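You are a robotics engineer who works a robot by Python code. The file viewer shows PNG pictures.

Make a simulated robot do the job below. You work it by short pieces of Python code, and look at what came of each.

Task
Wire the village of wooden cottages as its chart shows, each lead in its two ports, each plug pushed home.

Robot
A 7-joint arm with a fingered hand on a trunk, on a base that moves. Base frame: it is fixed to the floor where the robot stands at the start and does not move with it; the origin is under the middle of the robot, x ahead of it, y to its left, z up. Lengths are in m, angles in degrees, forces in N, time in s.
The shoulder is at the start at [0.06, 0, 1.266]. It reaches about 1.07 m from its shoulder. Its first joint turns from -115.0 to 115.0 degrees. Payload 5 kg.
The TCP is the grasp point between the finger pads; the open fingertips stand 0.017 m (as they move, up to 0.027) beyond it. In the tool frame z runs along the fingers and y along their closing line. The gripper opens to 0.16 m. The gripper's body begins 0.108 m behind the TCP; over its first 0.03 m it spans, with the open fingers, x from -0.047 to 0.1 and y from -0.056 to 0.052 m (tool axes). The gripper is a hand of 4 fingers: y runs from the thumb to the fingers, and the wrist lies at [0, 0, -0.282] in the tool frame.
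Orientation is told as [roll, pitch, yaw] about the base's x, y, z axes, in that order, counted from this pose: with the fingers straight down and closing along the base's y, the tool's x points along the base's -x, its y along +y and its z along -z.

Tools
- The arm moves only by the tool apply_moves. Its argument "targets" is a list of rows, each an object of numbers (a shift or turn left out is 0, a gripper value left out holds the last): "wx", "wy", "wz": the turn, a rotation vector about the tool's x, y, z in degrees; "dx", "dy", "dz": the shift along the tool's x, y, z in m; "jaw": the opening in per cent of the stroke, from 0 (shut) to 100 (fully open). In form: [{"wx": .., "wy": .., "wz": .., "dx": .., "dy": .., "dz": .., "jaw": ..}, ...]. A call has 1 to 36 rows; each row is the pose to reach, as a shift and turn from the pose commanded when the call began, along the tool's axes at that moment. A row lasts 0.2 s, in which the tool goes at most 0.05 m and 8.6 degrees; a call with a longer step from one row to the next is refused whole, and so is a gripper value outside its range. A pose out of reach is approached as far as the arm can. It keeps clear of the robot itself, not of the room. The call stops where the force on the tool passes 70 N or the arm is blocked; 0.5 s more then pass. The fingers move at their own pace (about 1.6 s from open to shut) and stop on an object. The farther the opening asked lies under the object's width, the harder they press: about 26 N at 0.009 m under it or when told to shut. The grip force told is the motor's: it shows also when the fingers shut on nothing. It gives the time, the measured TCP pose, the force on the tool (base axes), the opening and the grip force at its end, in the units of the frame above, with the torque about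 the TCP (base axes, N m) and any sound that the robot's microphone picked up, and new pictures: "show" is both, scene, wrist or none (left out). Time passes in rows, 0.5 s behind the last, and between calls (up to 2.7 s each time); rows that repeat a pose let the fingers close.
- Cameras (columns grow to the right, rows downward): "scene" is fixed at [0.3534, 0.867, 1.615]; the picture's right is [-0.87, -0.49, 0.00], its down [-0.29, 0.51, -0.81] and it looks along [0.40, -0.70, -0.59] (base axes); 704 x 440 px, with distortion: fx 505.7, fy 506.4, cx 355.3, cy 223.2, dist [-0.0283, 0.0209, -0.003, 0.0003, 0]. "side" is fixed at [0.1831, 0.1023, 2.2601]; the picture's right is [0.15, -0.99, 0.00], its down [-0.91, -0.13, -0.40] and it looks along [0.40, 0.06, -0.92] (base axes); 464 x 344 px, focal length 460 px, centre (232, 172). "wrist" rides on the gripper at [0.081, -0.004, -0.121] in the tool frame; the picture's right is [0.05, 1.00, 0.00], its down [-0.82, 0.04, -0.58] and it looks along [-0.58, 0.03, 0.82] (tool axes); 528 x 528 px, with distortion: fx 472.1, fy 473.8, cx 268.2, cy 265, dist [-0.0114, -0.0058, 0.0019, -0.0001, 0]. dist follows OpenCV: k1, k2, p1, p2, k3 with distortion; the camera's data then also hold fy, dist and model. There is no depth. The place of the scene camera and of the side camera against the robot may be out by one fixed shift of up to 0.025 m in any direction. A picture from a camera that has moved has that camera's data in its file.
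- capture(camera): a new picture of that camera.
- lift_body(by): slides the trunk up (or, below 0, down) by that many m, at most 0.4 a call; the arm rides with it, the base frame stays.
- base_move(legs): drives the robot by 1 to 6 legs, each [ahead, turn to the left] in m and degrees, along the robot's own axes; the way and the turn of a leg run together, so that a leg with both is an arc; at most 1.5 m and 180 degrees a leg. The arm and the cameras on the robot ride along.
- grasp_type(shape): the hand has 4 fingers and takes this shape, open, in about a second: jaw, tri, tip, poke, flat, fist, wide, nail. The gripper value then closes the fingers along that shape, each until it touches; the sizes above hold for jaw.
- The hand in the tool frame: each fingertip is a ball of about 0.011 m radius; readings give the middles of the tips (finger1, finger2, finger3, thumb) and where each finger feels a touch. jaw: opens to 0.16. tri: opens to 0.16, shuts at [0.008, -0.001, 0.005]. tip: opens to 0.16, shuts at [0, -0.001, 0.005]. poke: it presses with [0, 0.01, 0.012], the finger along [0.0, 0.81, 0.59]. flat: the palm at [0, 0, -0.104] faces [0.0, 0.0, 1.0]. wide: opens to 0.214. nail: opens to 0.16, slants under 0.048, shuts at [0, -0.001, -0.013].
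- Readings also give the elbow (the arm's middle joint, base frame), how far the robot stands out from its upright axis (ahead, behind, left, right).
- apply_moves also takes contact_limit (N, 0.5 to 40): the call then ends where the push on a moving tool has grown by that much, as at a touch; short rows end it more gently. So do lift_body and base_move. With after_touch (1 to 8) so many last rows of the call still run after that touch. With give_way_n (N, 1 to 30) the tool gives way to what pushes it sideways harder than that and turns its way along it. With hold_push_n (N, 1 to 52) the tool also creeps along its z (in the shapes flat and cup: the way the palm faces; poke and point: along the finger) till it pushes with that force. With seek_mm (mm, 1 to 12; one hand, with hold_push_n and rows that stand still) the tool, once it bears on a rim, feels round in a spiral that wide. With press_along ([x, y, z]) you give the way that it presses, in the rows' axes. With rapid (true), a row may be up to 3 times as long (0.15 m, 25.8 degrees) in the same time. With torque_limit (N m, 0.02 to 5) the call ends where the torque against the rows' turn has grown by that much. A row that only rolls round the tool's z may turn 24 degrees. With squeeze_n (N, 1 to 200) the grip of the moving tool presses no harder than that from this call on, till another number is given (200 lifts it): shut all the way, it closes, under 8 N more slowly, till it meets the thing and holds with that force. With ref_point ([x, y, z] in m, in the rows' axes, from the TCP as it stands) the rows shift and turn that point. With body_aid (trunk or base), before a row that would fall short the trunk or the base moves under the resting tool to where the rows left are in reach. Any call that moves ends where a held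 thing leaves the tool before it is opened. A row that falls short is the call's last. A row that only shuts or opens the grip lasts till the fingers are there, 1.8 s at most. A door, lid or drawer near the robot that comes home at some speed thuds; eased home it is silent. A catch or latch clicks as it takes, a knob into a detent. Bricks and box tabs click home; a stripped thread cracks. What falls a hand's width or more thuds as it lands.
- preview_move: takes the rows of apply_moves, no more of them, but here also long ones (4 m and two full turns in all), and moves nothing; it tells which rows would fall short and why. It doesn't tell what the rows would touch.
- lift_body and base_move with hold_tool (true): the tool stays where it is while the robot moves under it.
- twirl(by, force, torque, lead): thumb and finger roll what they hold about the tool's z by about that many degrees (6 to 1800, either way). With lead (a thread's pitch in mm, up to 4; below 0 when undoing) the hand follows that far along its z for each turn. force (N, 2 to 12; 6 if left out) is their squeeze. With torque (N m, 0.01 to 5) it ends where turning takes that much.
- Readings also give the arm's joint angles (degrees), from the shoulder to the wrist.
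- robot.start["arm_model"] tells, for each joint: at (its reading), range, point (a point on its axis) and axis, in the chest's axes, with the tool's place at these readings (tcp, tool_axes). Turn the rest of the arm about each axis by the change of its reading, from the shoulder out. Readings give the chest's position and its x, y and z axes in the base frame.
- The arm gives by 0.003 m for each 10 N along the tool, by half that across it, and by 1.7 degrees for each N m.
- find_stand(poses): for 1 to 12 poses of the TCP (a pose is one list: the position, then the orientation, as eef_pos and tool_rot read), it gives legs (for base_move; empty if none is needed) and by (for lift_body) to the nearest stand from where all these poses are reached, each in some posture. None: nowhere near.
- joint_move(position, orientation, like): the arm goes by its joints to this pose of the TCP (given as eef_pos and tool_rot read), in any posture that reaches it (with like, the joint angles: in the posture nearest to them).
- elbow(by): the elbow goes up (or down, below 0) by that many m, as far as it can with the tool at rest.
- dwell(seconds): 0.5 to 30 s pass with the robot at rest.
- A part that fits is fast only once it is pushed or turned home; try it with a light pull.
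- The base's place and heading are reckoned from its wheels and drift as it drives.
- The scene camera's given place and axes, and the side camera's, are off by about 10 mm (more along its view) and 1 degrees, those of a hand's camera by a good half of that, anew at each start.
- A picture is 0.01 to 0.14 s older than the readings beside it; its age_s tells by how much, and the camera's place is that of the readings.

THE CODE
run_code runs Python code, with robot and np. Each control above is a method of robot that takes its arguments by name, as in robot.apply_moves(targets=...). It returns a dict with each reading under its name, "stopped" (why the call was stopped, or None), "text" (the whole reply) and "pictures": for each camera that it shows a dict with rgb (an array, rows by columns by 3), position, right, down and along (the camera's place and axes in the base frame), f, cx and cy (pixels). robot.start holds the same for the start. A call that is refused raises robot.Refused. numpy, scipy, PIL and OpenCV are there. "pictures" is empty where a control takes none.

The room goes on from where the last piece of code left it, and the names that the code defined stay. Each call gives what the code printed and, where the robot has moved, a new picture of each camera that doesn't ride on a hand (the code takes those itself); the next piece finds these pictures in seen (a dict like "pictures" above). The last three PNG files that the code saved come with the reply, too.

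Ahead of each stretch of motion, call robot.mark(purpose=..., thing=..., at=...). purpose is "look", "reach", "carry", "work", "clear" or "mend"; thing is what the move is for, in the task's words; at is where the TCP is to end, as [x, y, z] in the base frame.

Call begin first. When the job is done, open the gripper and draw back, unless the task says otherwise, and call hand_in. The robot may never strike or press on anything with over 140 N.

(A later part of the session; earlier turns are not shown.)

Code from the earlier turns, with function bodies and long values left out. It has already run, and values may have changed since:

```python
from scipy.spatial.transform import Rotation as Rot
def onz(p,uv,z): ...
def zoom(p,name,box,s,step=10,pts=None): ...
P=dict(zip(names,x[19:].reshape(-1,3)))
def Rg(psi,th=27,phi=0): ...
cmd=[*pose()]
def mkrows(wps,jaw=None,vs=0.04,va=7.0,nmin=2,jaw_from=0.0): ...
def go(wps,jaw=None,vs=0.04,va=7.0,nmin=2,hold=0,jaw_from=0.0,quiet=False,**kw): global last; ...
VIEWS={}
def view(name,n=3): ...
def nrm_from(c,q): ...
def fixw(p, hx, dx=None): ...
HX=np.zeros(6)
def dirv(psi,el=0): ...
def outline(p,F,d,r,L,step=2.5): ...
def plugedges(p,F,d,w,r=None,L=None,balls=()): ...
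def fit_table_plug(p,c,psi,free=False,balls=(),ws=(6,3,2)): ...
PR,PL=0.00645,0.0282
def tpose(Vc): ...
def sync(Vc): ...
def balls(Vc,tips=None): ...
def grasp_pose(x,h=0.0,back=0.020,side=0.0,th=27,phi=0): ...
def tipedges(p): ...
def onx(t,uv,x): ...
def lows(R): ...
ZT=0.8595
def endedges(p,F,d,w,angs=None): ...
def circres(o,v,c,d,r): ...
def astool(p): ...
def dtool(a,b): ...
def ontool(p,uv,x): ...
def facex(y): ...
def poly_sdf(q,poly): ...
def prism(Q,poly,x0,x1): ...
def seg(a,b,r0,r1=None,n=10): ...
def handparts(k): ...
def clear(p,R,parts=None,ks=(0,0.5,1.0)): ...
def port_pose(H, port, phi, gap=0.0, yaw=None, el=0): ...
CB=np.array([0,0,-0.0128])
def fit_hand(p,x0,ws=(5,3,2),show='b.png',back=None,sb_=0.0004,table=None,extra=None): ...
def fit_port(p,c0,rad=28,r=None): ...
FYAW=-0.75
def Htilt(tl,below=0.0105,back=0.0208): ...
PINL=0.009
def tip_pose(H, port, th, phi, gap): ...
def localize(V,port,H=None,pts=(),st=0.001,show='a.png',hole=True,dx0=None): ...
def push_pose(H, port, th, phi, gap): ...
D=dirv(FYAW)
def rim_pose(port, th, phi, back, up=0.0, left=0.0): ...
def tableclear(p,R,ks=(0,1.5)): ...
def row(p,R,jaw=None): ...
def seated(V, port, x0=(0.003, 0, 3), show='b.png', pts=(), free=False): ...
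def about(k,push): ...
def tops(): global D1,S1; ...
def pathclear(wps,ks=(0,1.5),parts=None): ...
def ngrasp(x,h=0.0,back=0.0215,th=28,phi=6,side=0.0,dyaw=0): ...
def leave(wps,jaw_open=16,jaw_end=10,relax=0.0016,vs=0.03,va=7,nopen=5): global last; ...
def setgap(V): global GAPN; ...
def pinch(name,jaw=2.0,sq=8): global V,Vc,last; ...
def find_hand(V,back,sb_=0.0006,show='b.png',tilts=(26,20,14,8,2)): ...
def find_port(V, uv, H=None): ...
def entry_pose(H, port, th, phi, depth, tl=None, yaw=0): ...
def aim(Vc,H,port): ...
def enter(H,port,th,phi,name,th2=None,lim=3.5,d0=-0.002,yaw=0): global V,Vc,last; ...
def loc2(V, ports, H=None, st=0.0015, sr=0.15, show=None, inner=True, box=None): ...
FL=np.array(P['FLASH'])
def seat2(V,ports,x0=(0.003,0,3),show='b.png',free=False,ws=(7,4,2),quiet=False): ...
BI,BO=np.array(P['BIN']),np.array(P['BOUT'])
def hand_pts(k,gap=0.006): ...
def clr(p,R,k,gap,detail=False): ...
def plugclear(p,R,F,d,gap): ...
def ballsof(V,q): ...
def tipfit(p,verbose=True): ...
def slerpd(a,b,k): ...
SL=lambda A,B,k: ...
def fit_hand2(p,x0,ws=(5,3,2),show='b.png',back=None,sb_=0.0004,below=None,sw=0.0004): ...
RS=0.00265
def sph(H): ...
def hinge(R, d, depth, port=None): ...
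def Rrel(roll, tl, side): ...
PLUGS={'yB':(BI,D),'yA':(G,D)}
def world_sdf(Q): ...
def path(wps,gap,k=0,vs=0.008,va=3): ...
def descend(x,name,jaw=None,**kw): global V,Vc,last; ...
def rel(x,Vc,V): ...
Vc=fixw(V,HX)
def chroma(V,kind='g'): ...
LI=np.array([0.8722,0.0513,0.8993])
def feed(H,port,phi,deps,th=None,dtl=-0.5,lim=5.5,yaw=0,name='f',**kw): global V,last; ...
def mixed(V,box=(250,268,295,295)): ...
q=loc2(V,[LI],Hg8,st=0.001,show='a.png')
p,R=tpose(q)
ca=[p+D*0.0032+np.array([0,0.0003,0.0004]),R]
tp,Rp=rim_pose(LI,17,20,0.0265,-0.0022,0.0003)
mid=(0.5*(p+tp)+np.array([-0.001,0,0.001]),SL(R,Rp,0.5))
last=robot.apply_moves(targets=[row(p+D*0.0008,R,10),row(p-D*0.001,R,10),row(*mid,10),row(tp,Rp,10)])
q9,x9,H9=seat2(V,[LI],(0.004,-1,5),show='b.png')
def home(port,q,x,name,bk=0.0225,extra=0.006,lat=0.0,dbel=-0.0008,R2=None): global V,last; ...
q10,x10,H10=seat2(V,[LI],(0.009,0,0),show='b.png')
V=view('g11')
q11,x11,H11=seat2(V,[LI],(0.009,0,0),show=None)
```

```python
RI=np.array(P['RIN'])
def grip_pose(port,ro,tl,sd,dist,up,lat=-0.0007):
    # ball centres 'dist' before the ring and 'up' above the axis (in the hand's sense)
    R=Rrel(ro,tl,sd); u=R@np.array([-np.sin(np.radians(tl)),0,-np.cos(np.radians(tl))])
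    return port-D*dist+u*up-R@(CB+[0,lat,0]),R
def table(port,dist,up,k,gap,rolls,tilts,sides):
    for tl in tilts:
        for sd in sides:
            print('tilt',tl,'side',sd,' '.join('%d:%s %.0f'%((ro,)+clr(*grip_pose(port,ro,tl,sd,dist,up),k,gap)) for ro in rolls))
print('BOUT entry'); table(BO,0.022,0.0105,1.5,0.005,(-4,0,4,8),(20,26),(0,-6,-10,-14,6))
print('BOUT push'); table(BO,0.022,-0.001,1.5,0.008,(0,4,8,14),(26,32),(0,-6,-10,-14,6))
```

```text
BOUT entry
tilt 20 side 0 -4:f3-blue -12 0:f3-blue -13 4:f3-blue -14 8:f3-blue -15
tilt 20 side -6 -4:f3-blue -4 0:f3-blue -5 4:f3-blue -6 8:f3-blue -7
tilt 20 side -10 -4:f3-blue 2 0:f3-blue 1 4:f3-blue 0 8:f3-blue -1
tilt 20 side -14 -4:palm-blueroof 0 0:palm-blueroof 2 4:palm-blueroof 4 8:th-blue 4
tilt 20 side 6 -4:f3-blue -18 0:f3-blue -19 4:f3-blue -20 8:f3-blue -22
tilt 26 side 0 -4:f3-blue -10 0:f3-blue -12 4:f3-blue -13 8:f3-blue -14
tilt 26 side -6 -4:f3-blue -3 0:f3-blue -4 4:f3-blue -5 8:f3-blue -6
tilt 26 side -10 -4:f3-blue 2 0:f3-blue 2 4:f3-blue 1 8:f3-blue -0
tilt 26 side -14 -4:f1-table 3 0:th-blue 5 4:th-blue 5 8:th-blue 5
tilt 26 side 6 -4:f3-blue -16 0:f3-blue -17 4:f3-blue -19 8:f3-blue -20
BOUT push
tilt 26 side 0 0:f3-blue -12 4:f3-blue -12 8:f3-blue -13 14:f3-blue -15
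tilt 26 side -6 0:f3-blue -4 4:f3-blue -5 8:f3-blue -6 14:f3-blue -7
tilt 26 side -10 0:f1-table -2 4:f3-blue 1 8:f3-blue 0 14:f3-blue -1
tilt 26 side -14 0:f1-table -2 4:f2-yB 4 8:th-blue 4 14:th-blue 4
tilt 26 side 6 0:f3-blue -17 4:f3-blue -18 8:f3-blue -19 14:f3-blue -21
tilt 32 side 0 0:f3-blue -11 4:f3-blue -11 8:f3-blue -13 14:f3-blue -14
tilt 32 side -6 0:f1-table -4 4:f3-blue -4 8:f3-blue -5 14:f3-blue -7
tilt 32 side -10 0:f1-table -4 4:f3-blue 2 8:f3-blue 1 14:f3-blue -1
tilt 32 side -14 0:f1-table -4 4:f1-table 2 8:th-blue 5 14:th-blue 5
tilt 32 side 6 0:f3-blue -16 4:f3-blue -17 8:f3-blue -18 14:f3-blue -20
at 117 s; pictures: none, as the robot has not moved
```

```python
print('BOUT entry 25'); table(BO,0.025,0.0105,1.5,0.005,(-4,-2,0,4),(20,24,28),(-5,-7,-9))
print('BOUT open'); table(BO,0.027,-0.003,0,0.016,(4,8,12,16),(28,32),(0,-4,-8))
print('BOUT push k.7'); table(BO,0.022,-0.001,0.7,0.008,(4,8,12),(26,),(0,-4,-8))
print('FLASH entry'); table(FL,0.025,0.0105,1.5,0.005,(-4,0,8,16,24,32),(14,22,28),(0,-5,-8))
print('FLASH open'); table(FL,0.027,-0.003,0,0.016,(-12,-8,-4,0,4),(12,18,24),(0,-6,-10))
print('RIN entry'); table(RI,0.024,0.0105,1.5,0.005,(0,8,14,20,26),(18,22,26),(0,))
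print('RIN open'); table(RI,0.027,-0.003,0,0.016,(8,14,20,26,32),(28,32),(0,-5))
print('RIN push'); table(RI,0.022,-0.001,1.5,0.008,(8,14,20,26,32),(24,28),(0,-5))
```

```text
BOUT entry 25
tilt 20 side -5 -4:f3-blue -3 -2:f3-blue -4 0:f3-blue -4 4:f3-blue -5
tilt 20 side -7 -4:f3-blue -0 -2:f3-blue -1 0:f3-blue -1 4:f3-blue -2
tilt 20 side -9 -4:f3-blue 3 -2:f3-blue 2 0:f3-blue 2 4:f3-blue 1
tilt 24 side -5 -4:f3-blue -3 -2:f3-blue -3 0:f3-blue -3 4:f3-blue -5
tilt 24 side -7 -4:f3-blue 0 -2:f3-blue -0 0:f3-blue -1 4:f3-blue -2
tilt 24 side -9 -4:f3-blue 3 -2:f3-blue 3 0:f3-blue 2 4:f3-blue 2
tilt 28 side -5 -4:f3-blue -2 -2:f3-blue -2 0:f3-blue -3 4:f3-blue -4
tilt 28 side -7 -4:f3-blue 1 -2:f3-blue 0 0:f3-blue -0 4:f3-blue -1
tilt 28 side -9 -4:f1-table 2 -2:f3-blue 3 0:f3-blue 3 4:f3-blue 2
BOUT open
tilt 28 side 0 4:f2-yB -4 8:f2-yB -1 12:f2-yB 1 16:f3-blue 4
tilt 28 side -4 4:f2-yB -2 8:f2-yB 0 12:f2-yB 2 16:f2-yB 5
tilt 28 side -8 4:f2-yB -1 8:f2-yB 1 12:f2-yB 4 16:f2-yB 6
tilt 32 side 0 4:f2-yB -4 8:f2-yB -1 12:f2-yB 1 16:f2-yB 4
tilt 32 side -4 4:f2-yB -2 8:f2-yB 0 12:f2-yB 2 16:f2-yB 5
tilt 32 side -8 4:f2-yB -1 8:f2-yB 1 12:f2-yB 4 16:f2-yB 6
BOUT push k.7
tilt 26 side 0 4:f3-blue -4 8:f3-blue -5 12:f3-blue -7
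tilt 26 side -4 4:f2-yB 1 8:f3-blue 1 12:f3-blue -0
tilt 26 side -8 4:f2-yB 2 8:f2-yB 4 12:f2-yB 6
FLASH entry
tilt 14 side 0 -4:f3-box -13 0:f3-box -14 8:f3-box -15 16:f3-box -17 24:f3-box -17 32:th-yA -16
tilt 14 side -5 -4:f3-box -6 0:f3-box -7 8:f3-box -8 16:f3-box -10 24:th-yA -12 32:th-yA -18
tilt 14 side -8 -4:f3-box -2 0:f3-box -2 8:f3-box -3 16:th-yA -5 24:th-yA -12 32:th-yA -18
tilt 22 side 0 -4:f3-box -12 0:f3-box -12 8:f3-box -14 16:f3-box -16 24:f3-box -17 32:th-yA -17
tilt 22 side -5 -4:f3-box -5 0:f3-box -6 8:f3-box -8 16:f3-box -10 24:th-yA -12 32:th-yA -17
tilt 22 side -8 -4:f3-box -1 0:f3-box -1 8:f3-box -3 16:th-yA -6 24:th-yA -13 32:th-yA -20
tilt 28 side 0 -4:f3-box -10 0:f3-box -12 8:f3-box -14 16:f3-box -16 24:f3-box -15 32:th-yA -17
tilt 28 side -5 -4:f3-box -4 0:f3-box -5 8:f3-box -8 16:f3-box -10 24:f3-box -13 32:th-yA -18
tilt 28 side -8 -4:f3-box -0 0:f3-box -1 8:f3-box -3 16:th-yA -7 24:th-yA -13 32:th-yA -18
FLASH open
tilt 12 side 0 -12:f1-table -4 -8:f3-box -3 -4:th-yA -4 0:th-yA -7 4:th-yA -9
tilt 12 side -6 -12:f1-table -3 -8:th-yA -2 -4:th-yA -4 0:th-yA -7 4:th-yA -9
tilt 12 side -10 -12:f1-table -3 -8:th-yA -2 -4:th-yA -4 0:th-yA -6 4:th-yA -9
tilt 18 side 0 -12:f1-table -7 -8:th-yA -2 -4:th-yA -4 0:th-yA -7 4:th-yA -8
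tilt 18 side -6 -12:f1-table -6 -8:th-yA -2 -4:th-yA -5 0:th-yA -7 4:th-yA -9
tilt 18 side -10 -12:f1-table -6 -8:th-yA -2 -4:th-yA -5 0:th-yA -7 4:th-yA -9
tilt 24 side 0 -12:f1-table -10 -8:th-yA -2 -4:th-yA -4 0:th-yA -6 4:th-yA -8
tilt 24 side -6 -12:f1-table -9 -8:th-yA -3 -4:th-yA -5 0:th-yA -7 4:th-yA -10
tilt 24 side -10 -12:f1-table -9 -8:th-yA -2 -4:th-yA -5 0:th-yA -7 4:th-yA -10
RIN entry
tilt 18 side 0 0:palm-redroof 3 8:f3-redroof -2 14:f3-redroof -5 20:f3-redroof -8 26:f3-redroof -11
tilt 22 side 0 0:f3-box 7 8:f3-redroof 2 14:f3-redroof -2 20:f3-redroof -5 26:f3-redroof -9
tilt 26 side 0 0:f3-box 7 8:f3-redroof 6 14:f3-redroof 2 20:f3-redroof -2 26:f3-redroof -6
RIN open
tilt 28 side 0 8:f3-box -9 14:f3-box -9 20:f3-box -7 26:f3-box 6 32:f3-redroof 8
tilt 28 side -5 8:f3-box 2 14:f3-box 2 20:f3-box 2 26:f3-box 10 32:th-table 8
tilt 32 side 0 8:f3-box -8 14:f3-box -8 20:f3-box -5 26:f3-box 8 32:th-table 8
tilt 32 side -5 8:f3-box 3 14:f3-box 3 20:f3-box 4 26:th-table 12 32:th-table 7
RIN push
tilt 24 side 0 8:f3-redroof 3 14:f3-redroof -0 20:f3-redroof -4 26:f3-redroof -6 32:f3-redroof -10
tilt 24 side -5 8:f3-box 4 14:f3-redroof 5 20:f3-redroof 2 26:f3-redroof -0 32:f3-redroof -3
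tilt 28 side 0 8:f3-box 7 14:f3-redroof 4 20:f3-redroof 0 26:f3-redroof -3 32:f3-redroof -6
tilt 28 side -5 8:f3-box 4 14:f3-box 6 20:f3-redroof 6 26:f3-redroof 3 32:f3-redroof -1
at 117 s; pictures: none, as the robot has not moved
```

```python
def leave2(q,wps,name,jaw0=10,jaw1=None,vs=0.03,va=7,pull=0.0016,run=True,**kw):
    # q: picture taken during the light pull; relax it, open, and go along wps
    global last,V,Vc
    p,R=tpose(q); w0=(p+D*0.0003,R); c0=[p-D*pull,R]
    cmd[:]=w0; rr=mkrows(wps,vs=vs,va=va)
    ab=[(cmd[0]+cmd[1]@np.array([r_['dx'],r_['dy'],r_['dz']]),cmd[1]@Rot.from_rotvec([r_['wx'],r_['wy'],r_['wz']],degrees=True).as_matrix()) for r_ in rr]
    if not run:
        cl=path(wps,0.016); print(cl[:8],min(cl[8:],key=lambda t:t[1]),len(ab)); print(robot.preview_move(targets=rr[:36])['text']); return
    cmd[:]=c0; r0=row(*w0,jaw=jaw0)
    last=robot.apply_moves(targets=[r0,r0]+[row(*a,jaw=jaw0 if i<5 or jaw1 is None else jaw1) for i,a in enumerate(ab)],**kw); cmd[:]=wps[-1]; print(last['text'])
    V=view(name); Vc=fixw(V,HX)
wA=np.array([0.648,-0.121,-124.]); GAPN=np.array([0,0,-0.013])
tw,Rw=ngrasp(wA,0,back=0.025,th=30,phi=6.5); pre=tw+[0,0,0.034]
p,R=tpose(q11); upv=R@np.array([-np.sin(np.radians(14)),0,-np.cos(np.radians(14))])
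wps=[(p-D*0.008+upv*0.014,R),(p+[-0.06,-0.012,0.045],Rg(-6,20,17)),(np.array([0.715,-0.02,0.945]),Rg(-45,27,11)),(np.array([0.665,-0.085,0.925]),Rg(-95,30,8)),(pre,Rw)]
leave2(q11,wps,'w0',run=False)
```

```text
[('f2-gA', 1.7), ('f2-gA', 2.7), ('f2-gA', 5.5), ('f2-gA', 9.8), ('f3-redroof', 8.3), ('f3-redroof', 8.7), ('f3-redroof', 11.7), ('f3-redroof', 16.4)] ('f3-redroof', 21.8) 22
every row is in reach
fingertips at the last pose, as now bent (base frame): [[0.741, -0.151, 0.891], [0.662, -0.118, 0.912], [0.712, -0.194, 0.922], [0.638, -0.101, 0.911]]
at 117 s; pictures: scene, side
```

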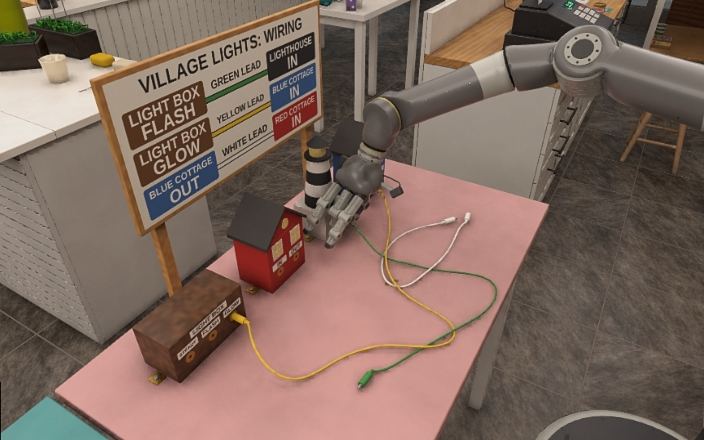

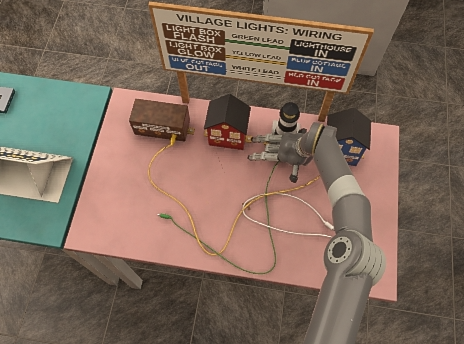

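```python
robot.mark(purpose='reach',thing='white lead plug',at=[float(v) for v in tw])
leave2(q11,wps,'w0',jaw0=10,jaw1=8,squeeze_n=20)
zoom(V,'a.png',(64,0,464,400),3,20)
```

```text
time_s: 122.0
eef_pos: [0.6502, -0.1171, 0.8979]
tool_rot: [7.5, -30.1, -128.2]
wrist_force: [-0.1, -0.2, 0.0]
wrist_torque: [-0.03, -0.03, 0.0]
opening: 0.0128
finger_force: 0.1
shape: nail
fingertips: [[0.0298, 0.1229, -0.0123], [0.0004, 0.0177, -0.0119], [-0.0293, 0.1218, -0.0119], [0.0002, -0.0196, -0.014]]
joint angles: [-25.0, 69.9, -38.9, 76.9, -6.4, 64.6, 15.2]
elbow: [0.4068, 0.1338, 1.371]
joints allow a turn about the tool's z of: [200.0, -210.0]
trunk travel left (down, up): [-0.876, 0.114]
robot x, y, heading: [0.0, -0.0023, -0.2]
stands out: [0.788, 0.302, 0.345, 0.345]
chest position: [0.0007, 0.0007, 1.2662]
chest axes: [[1.0, 0.0, 0.0], [0.0, 1.0, -0.0002], [0.0, 0.0002, 1.0]]
at 122 s; pictures: scene, side, a.png
```

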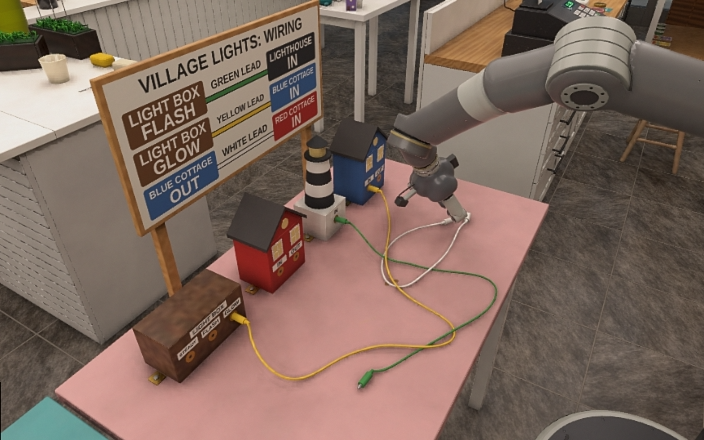

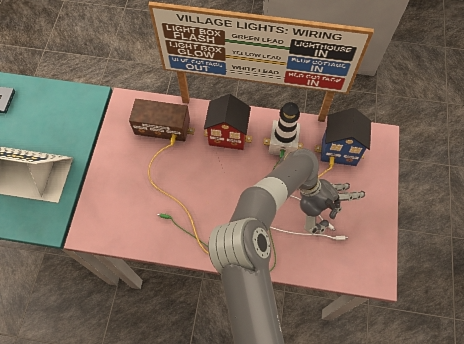

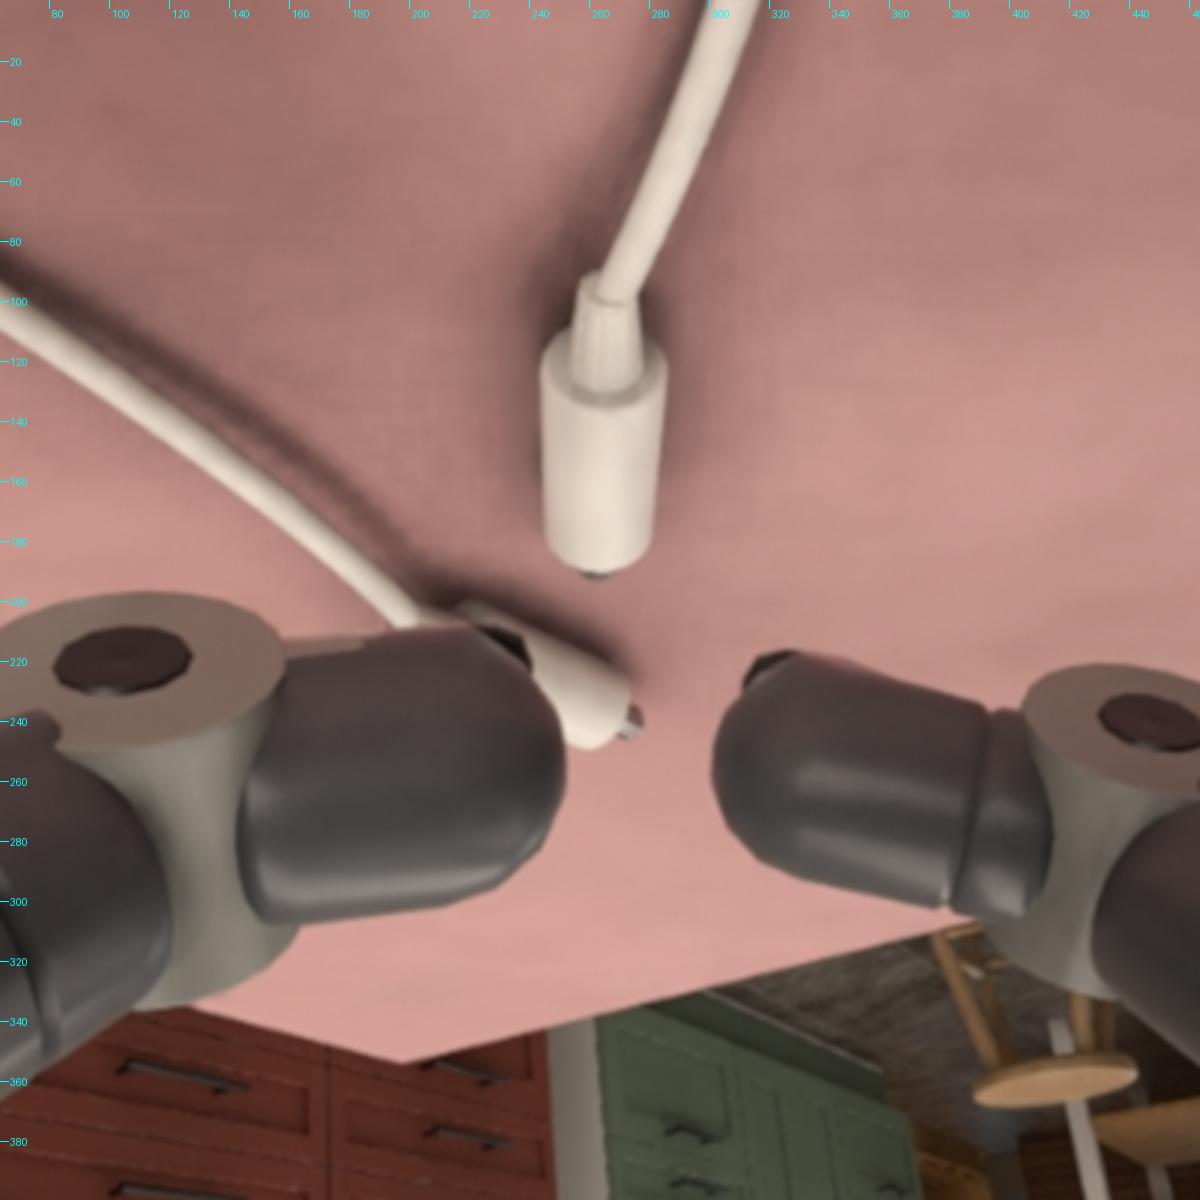

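```python
c=onz(Vc,(263,150),ZT+PR); xw,e=fit_table_plug(Vc,c[:2],-124,ws=(8,5,3,2)); fit_table_plug(Vc,xw[:2],xw[2],free=True,ws=(2,))
d=dirv(xw[2]); n=np.cross([0,0,1],d); F=np.array([xw[0],xw[1],ZT+PR])+d*PL/2
for uv in((70,105),(110,133),(150,162),(190,197)):
    w=onz(Vc,uv,ZT+0.005); print(uv,'back %.1f right %.1f'%((F-w)@d*1000,-(w-F)@n*1000))
zoom(V,'b.png',(200,70,330,210),6,20,e)
sync(Vc); setgap(V); print(GAPN)
descend(xw,'w1',back=0.0245,th=30,phi=6.5)
xw1,e=fit_table_plug(Vc,xw[:2],xw[2],ws=(8,5,3,2),balls=ballsof(V,Vc)); zoom(V,'a.png',(100,100,420,340),4,20,e); rel(xw1,Vc,V)
```

```text
plug [   0.6476   -0.1203 -123.2468    0.0064    0.0282] rms mm 0.060280996865174824 74
plug [   0.6475   -0.1204 -123.2638    0.0064    0.028 ] rms mm 0.04126756144242825 74
(70, 105) back 36.7 right 55.3
(110, 133) back 24.3 right 47.5
(150, 162) back 9.1 right 38.3
(190, 197) back -13.4 right 27.5
[ 0.      0.0005 -0.013 ]
time_s: 124.9
eef_pos: [0.6477, -0.1179, 0.8628]
tool_rot: [7.6, -29.5, -127.2]
wrist_force: [0.5, -0.4, 0.7]
wrist_torque: [0.04, 0.03, 0.02]
opening: 0.0127
finger_force: 0.1
shape: nail
fingertips: [[0.0298, 0.1229, -0.0123], [0.0004, 0.0177, -0.0119], [-0.0293, 0.1218, -0.0119], [0.0002, -0.0196, -0.014]]
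touch: [-, -, -, [0.0083, -0.0199, -0.003]]
joint angles: [-24.2, 72.9, -37.4, 76.2, -4.8, 60.8, 16.7]
elbow: [0.4172, 0.1351, 1.3512]
joints allow a turn about the tool's z of: [190.0, -220.0]
trunk travel left (down, up): [-0.876, 0.114]
robot x, y, heading: [0.0, -0.0023, -0.2]
stands out: [0.788, 0.302, 0.345, 0.345]
chest position: [0.0007, 0.0006, 1.2662]
chest axes: [[1.0, 0.0, 0.0], [0.0, 1.0, -0.0001], [0.0, 0.0001, 1.0]]
stopped in row 10: the force on the tool changed by as much as was asked; the commanded pose now lies on the row's line, as far along as the tool got
off the plan mm [ 0.123  -0.0725 -0.5133]
plug [   0.6472   -0.1218 -123.2773    0.0064    0.0282] rms mm 0.07013876805410027 61
thumb, finger (back,left,height): [[26.4, -21.0, 14.1], [25.3, 16.2, 16.6]]
at 125 s; pictures: scene, side, b.png, a.png
```

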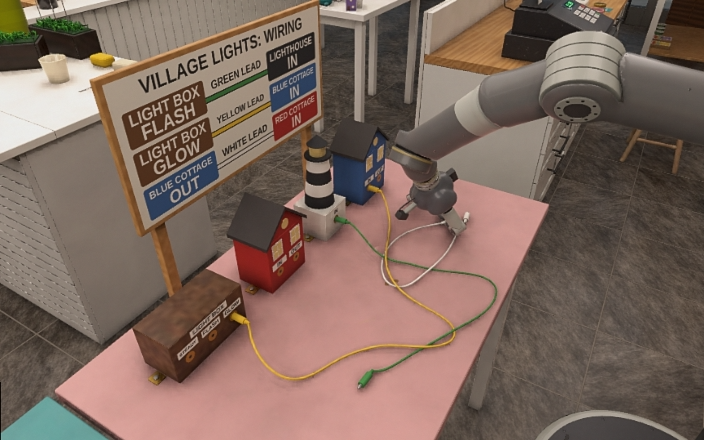

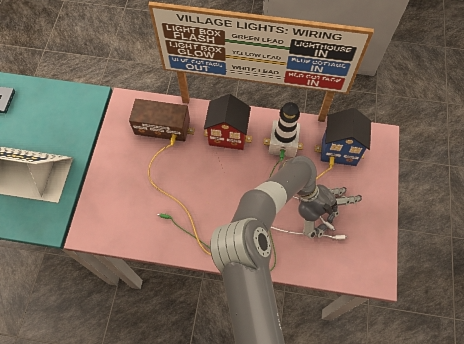

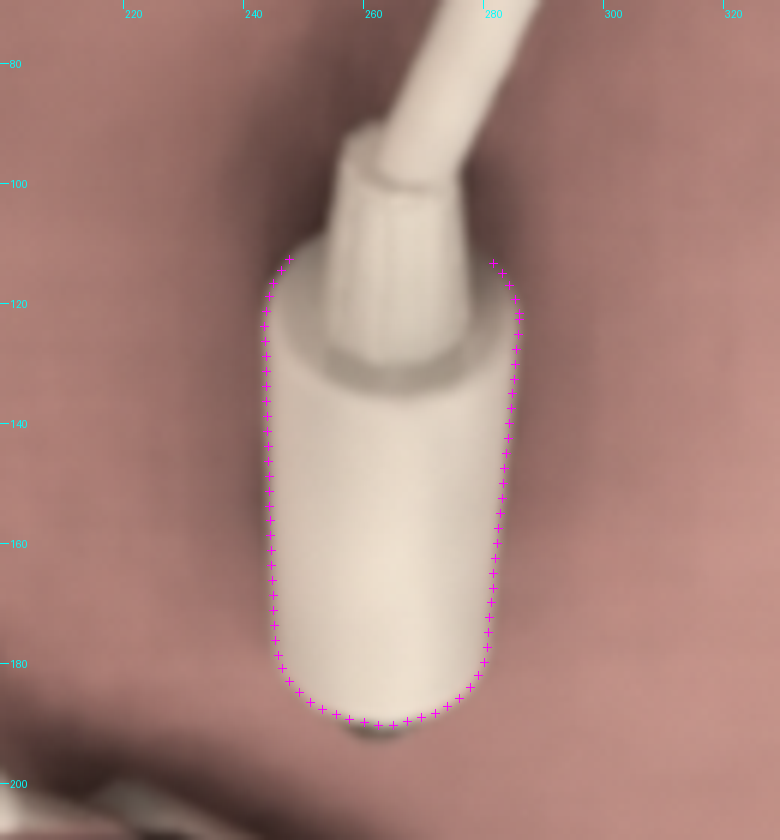

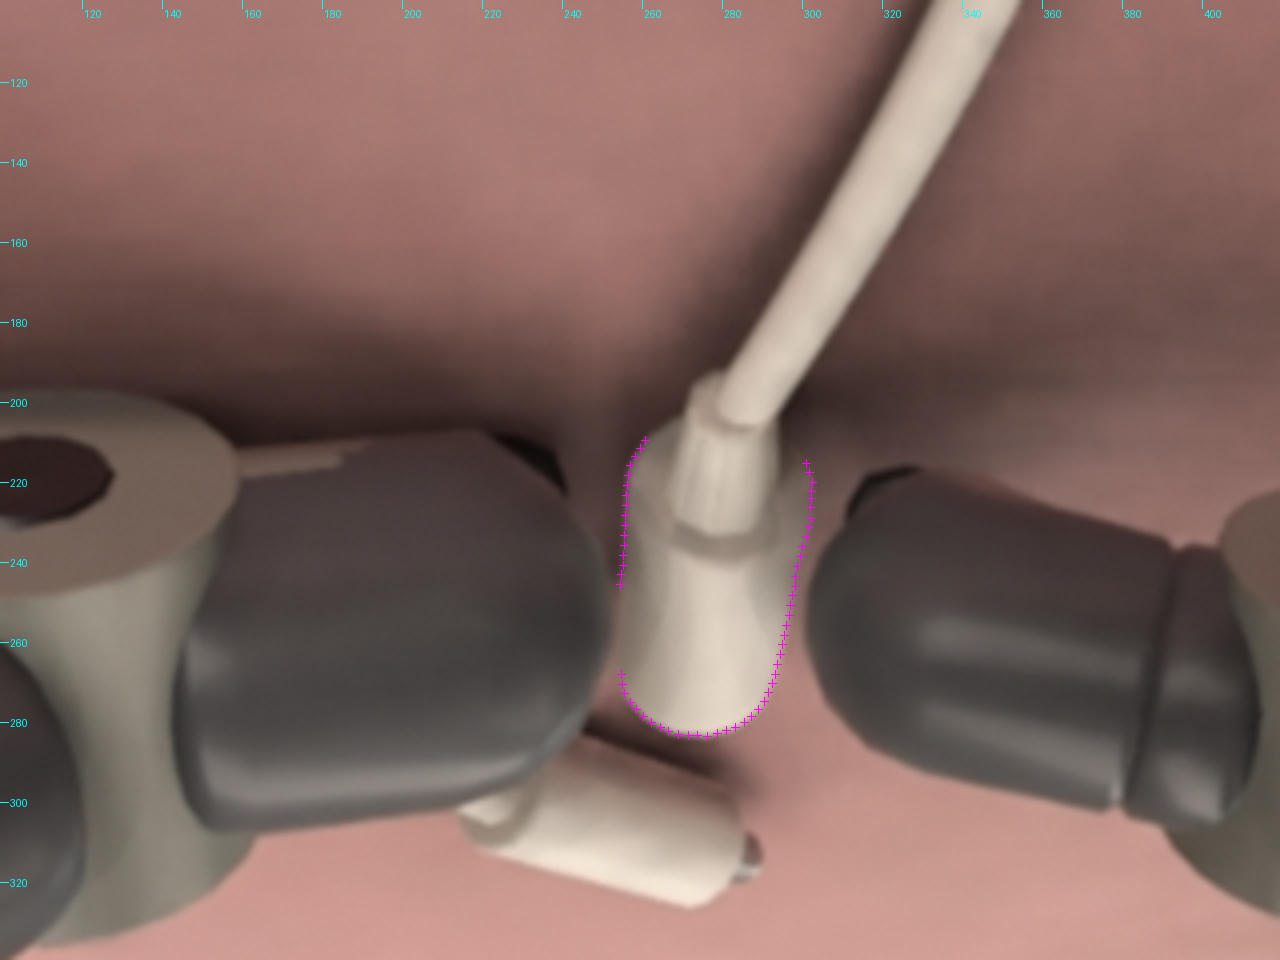

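```python
def pinch2(name,fwd=0.0,left=0.0,psi=0):
    global last,V,Vc
    sync(Vc); dn=list(map(float,cmd[1].T@np.array([0,0,-1.]))); d=dirv(psi); r1=row(cmd[0]+d*fwd+np.cross([0,0,1],d)*left,cmd[1])
    last=robot.apply_moves(targets=[r1,dict(r1,jaw=0),dict(r1,jaw=0)],squeeze_n=20,hold_push_n=5,press_along=dn); print(last['text'])
    V=view(name); Vc=fixw(V,HX); sync(Vc)
pinch2('w2',fwd=0.0012,left=0.001,psi=xw1[2])
p,R=tpose(Vc); Hw=fit_hand(V,Htilt(30,0.009,0.0245),ws=(7,5,3,2),table=(p,R),show='b.png'); Hw=fit_hand2(V,Hw,ws=(3,2),below=0.0088,show=None); print(tipfit(V))
```

```text
time_s: 126.4
eef_pos: [0.6497, -0.1177, 0.8643]
tool_rot: [7.5, -29.5, -127.2]
wrist_force: [-0.9, 0.1, 5.8]
mean force: [-0.78, 0.47, 4.31]
wrist_torque: [0.0, 0.0, 0.02]
opening: 0.0048
finger_force: 11.4
shape: nail
fingertips: [[0.0306, 0.118, -0.0088], [-0.0004, 0.0125, -0.0111], [-0.0298, 0.118, -0.0088], [-0.0008, -0.0157, -0.014]]
touch: [[0.0348, 0.117, -0.0002], [-0.001, 0.0053, -0.0033], -, [0.0003, -0.0082, -0.0039]]
joint angles: [-24.1, 72.9, -37.4, 76.1, -4.8, 60.7, 16.7]
elbow: [0.4169, 0.1328, 1.3482]
joints allow a turn about the tool's z of: [190.0, -220.0]
trunk travel left (down, up): [-0.876, 0.114]
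robot x, y, heading: [0.0, -0.0023, -0.2]
stands out: [0.782, 0.302, 0.345, 0.345]
chest position: [0.0004, 0.0007, 1.2662]
chest axes: [[1.0, 0.0, 0.0003], [0.0, 1.0, -0.0002], [-0.0003, 0.0002, 1.0]]
held [-0.0162 -0.0004  0.0058 30.2967 -0.0841] n 20 9 rms 0.45 back 23.4 below 7.9
held [-0.0171 -0.0004  0.007  29.7766 -0.1096] dr 0.06 n 19 9 rms 0.4 back 24.7 below 8.7
[[-0.     -0.016  -0.014 ]
 [-0.0003  0.0142 -0.0111]]
at 126 s; pictures: scene, side, b.png
```

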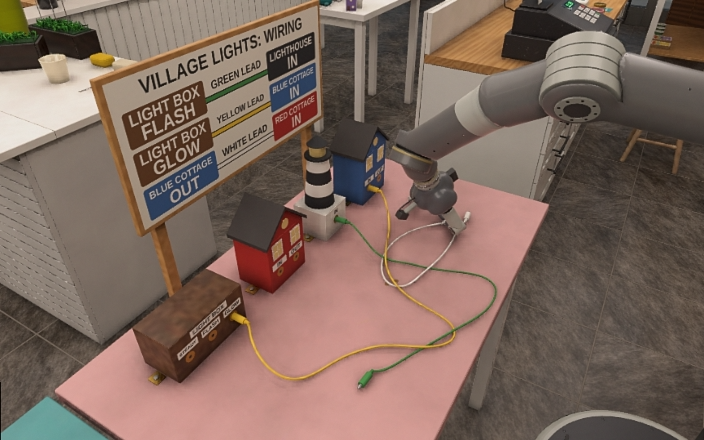

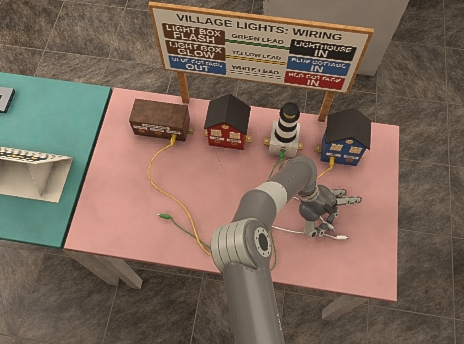

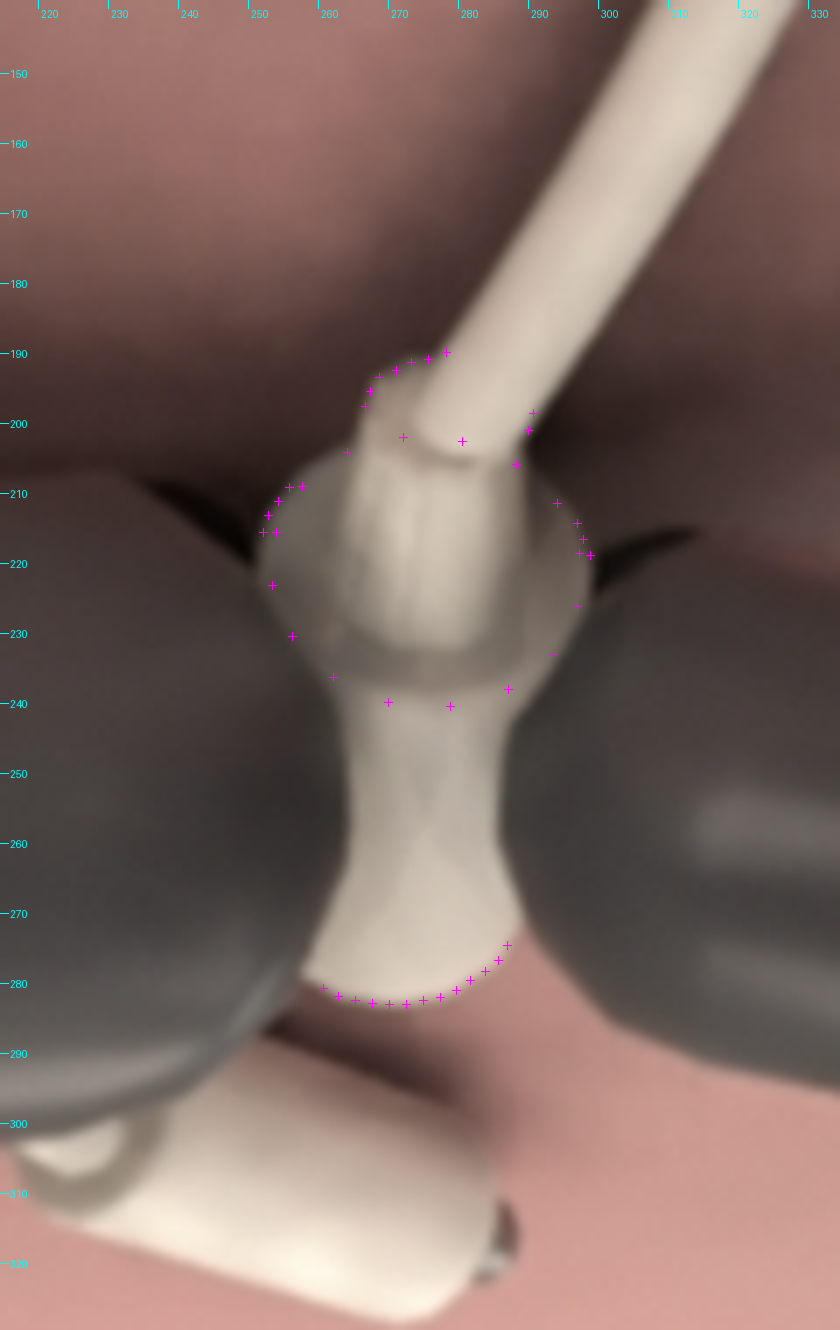

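```python
def tipat(H,R,port,depth,off=(0,0,0)): return port+D*(depth-RS)+np.array(off)-R@sph(H),R
BKW=0.0243
Hw=fit_hand2(V,Hw,ws=(2,),back=BKW,show=None)
Hx=Hw.copy(); Hx[3]=27; Hx[:3]=Hw[:3]+(dtool(27,Hw[4])-dtool(*Hw[3:]))*0.019
Re=Rrel(0,27,-6.5); pe,_=tipat(Hx,Re,BO,-0.009)
print('at 4 mm',clr(*tipat(Hx,Re,BO,0.006),1.5,0.005,True))
robot.mark(purpose='carry',thing='white lead plug to blue cottage OUT',at=[float(v) for v in pe])
p0,Ra=cmd
wps=[(p0+[0.001,-0.001,0.02],Rg(-121,30,8)),(np.array([0.668,-0.14,0.912]),Rg(-85,30,11)),(np.array([0.715,-0.165,0.92]),Rg(-35,29,11)),(np.array([0.795,-0.172,0.915]),Rg(2,28,8)),(pe+[0,0,0.002],Re)]
cl=path(wps,0.006,1.5,0.01,4); print(cl[:3],min(cl[4:],key=lambda t:t[1]),cl[-1]); rows=mkrows(wps,vs=0.03,va=7); print(len(rows),robot.preview_move(targets=rows)['text'])
go(wps,vs=0.03,va=7)
V=view('w3'); Hw3=fit_hand2(V,Hx,ws=(7,5,3,2),back=BKW,show='b.png'); q=loc2(V,[BO,BI],Hw3,show='a.png'); aim(q,Hw3,BO)
```

```text
held [-0.0168 -0.0004  0.0066 29.9656 -0.0974] dr 0.05 n 19 9 rms 0.38 back 24.2 below 8.4
at 4 mm [('f3-blue', -2.5), ('f1-table', 7.2), ('f2-yB', 9.6), ('th-blue', 13.6)]
[('f1-table', -11.1), ('f1-table', -0.9), ('f1-table', 7.2)] ('f1-table', 9.2) ('f1-table', 9.2)
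22 every row is in reach
fingertips at the last pose, as now bent (base frame): [[0.789, -0.055, 0.891], [0.825, -0.156, 0.906], [0.842, -0.049, 0.918], [0.827, -0.185, 0.909]]
22 rows time_s: 131.3
eef_pos: [0.8318, -0.1684, 0.8967]
tool_rot: [0.0, -26.7, 6.0]
wrist_force: [-0.1, 0.2, 0.2]
wrist_torque: [-0.02, -0.05, 0.02]
opening: 0.0028
finger_force: 8.8
shape: nail
fingertips: [[0.0303, 0.0941, 0.0041], [-0.0004, 0.0125, -0.0111], [-0.0298, 0.1072, -0.0007], [0.0003, -0.0154, -0.013]]
touch: [-, [-0.0002, 0.0041, -0.0013], -, [-0.001, -0.0068, -0.0019]]
joint angles: [39.1, 72.7, 42.0, 71.0, -64.9, 32.9, -88.9]
elbow: [0.3712, -0.2187, 1.3547]
joints allow a turn about the tool's z of: [340.0, -80.0]
trunk travel left (down, up): [-0.876, 0.114]
robot x, y, heading: [0.0, -0.0023, -0.2]
stands out: [0.863, 0.302, 0.345, 0.345]
chest position: [0.0009, 0.0005, 1.2662]
chest axes: [[1.0, -0.0003, -0.0002], [0.0003, 1.0, 0.0], [0.0002, 0.0, 1.0]]
err mm [-0.4125 -0.0984 -1.5492]
held [-0.0168 -0.0002  0.0072 27.7127  0.7476] dr 0.16 n 20 9 rms 0.57 back 24.2 below 9.9
view shift mm [ 0.01  0.52 -0.7 ] [ 0.  0. -0.] n [39, 0] rms 0.1
pin tip - port (in, left, up) mm [-8.87  1.16 -2.77] yaw off 7.5 elev -0.9
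at 131 s; pictures: scene, side, b.png, a.png
```

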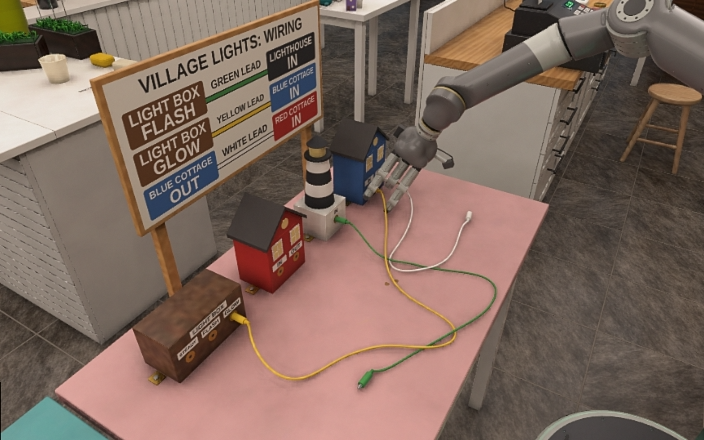

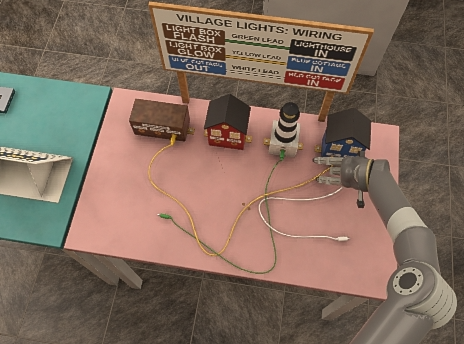

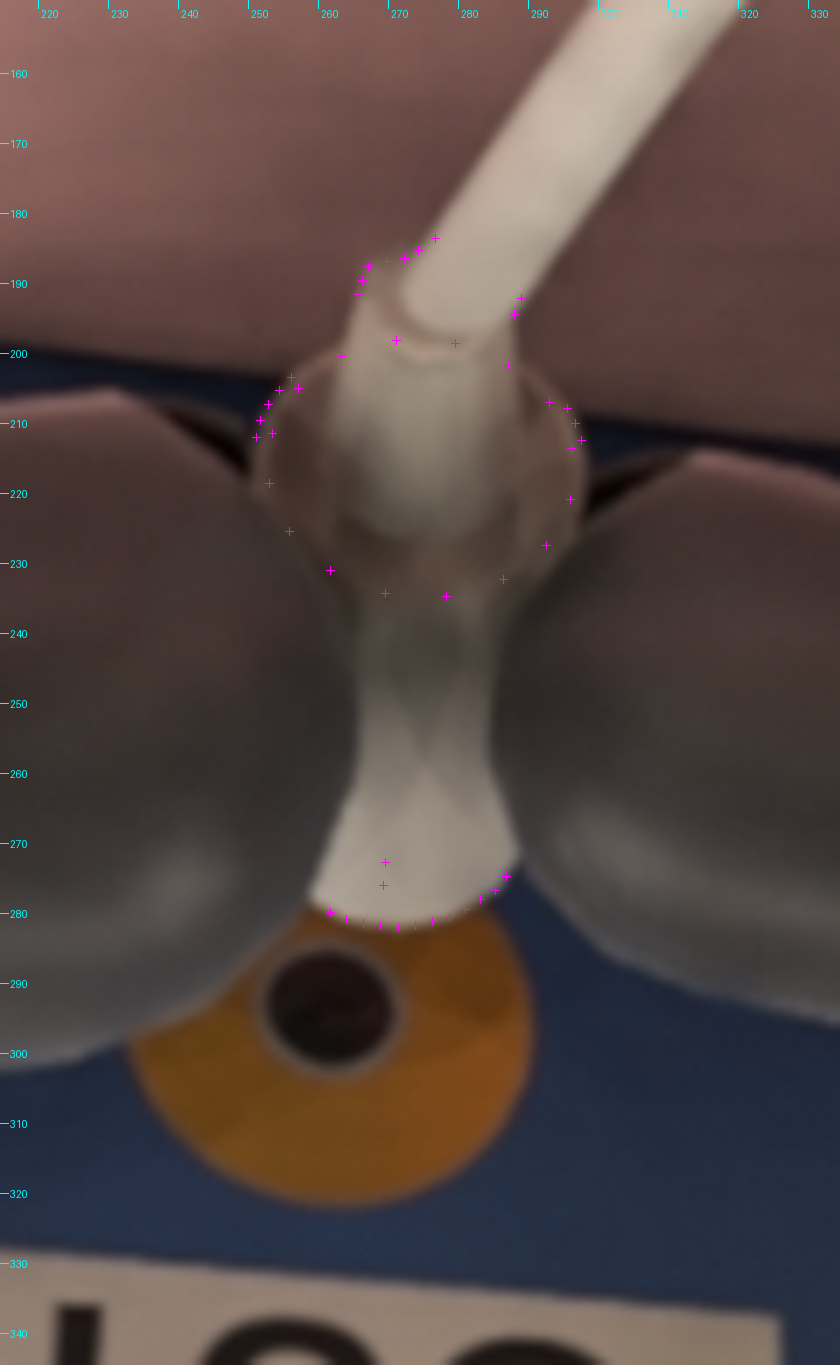

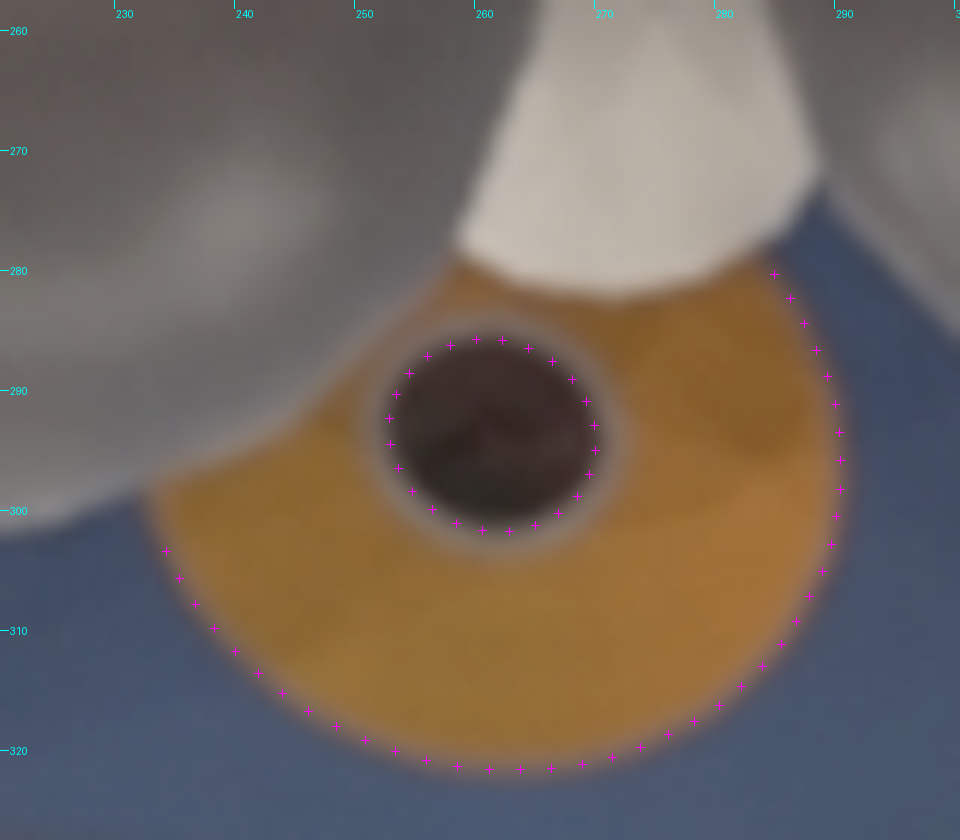

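```python
sync(q); Hx=Hw3.copy(); Hx[4]=0.4; Hx[1]-=0.0001
Re=Rrel(0,27,-5.5); print([clr(*tipat(Hx,Re,BO,0.007),k,0.005) for k in(0.9,1.2,1.5)])
robot.mark(purpose='work',thing='white plug into blue cottage OUT',at=[float(v) for v in tipat(Hx,Re,BO,0.004)[0]])
go([tipat(Hx,Re,BO,-0.0022)],vs=0.005)
V=view('w4'); Hw4=fit_hand2(V,Hw3,ws=(4,3,2),back=BKW,show='b.png'); q=loc2(V,[BO,BI],Hw4,st=0.001,show='a.png'); aim(q,Hw4,BO); p,R=tpose(q); print('round end',(p+R@sph(Hw4)-BO)*1000)
```

```text
[('f3-blue', 5.3), ('f3-blue', 0.8), ('f3-blue', -4.2)]
2 rows time_s: 132.3
eef_pos: [0.8372, -0.1682, 0.8993]
tool_rot: [-0.2, -26.8, 4.9]
wrist_force: [0.6, 0.2, -0.5]
wrist_torque: [-0.03, -0.04, 0.02]
opening: 0.0026
finger_force: 9.3
shape: nail
fingertips: [[0.0297, 0.094, 0.0056], [0.0002, 0.0122, -0.0112], [-0.0298, 0.0954, 0.0036], [0.0003, -0.0154, -0.013]]
touch: [-, [0.0, 0.0054, -0.0018], -, [0.0002, -0.0071, -0.0023]]
joint angles: [38.2, 72.9, 41.7, 69.6, -64.7, 33.6, -88.3]
elbow: [0.3738, -0.214, 1.3525]
joints allow a turn about the tool's z of: [340.0, -80.0]
trunk travel left (down, up): [-0.876, 0.114]
robot x, y, heading: [0.0, -0.0023, -0.2]
stands out: [0.874, 0.302, 0.345, 0.345]
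chest position: [0.0009, 0.0005, 1.2662]
chest axes: [[1.0, 0.0001, -0.0002], [-0.0001, 1.0, 0.0], [0.0002, 0.0, 1.0]]
err mm [-1.504  -0.0696  1.4378]
held [-0.017  -0.0003  0.0073 26.942   0.685 ] dr 0.12 n 18 7 rms 0.57 back 24.2 below 10.2
view shift mm [-0.32  1.46 -0.29] [ 0. -0.  0.] n [25, 0] rms 0.07
pin tip - port (in, left, up) mm [-1.91  0.11 -0.23] yaw off 6.4 elev -0.1
round end [-4.5417 -0.1285 -0.2261]
at 132 s; pictures: scene, side, b.png, a.png
```

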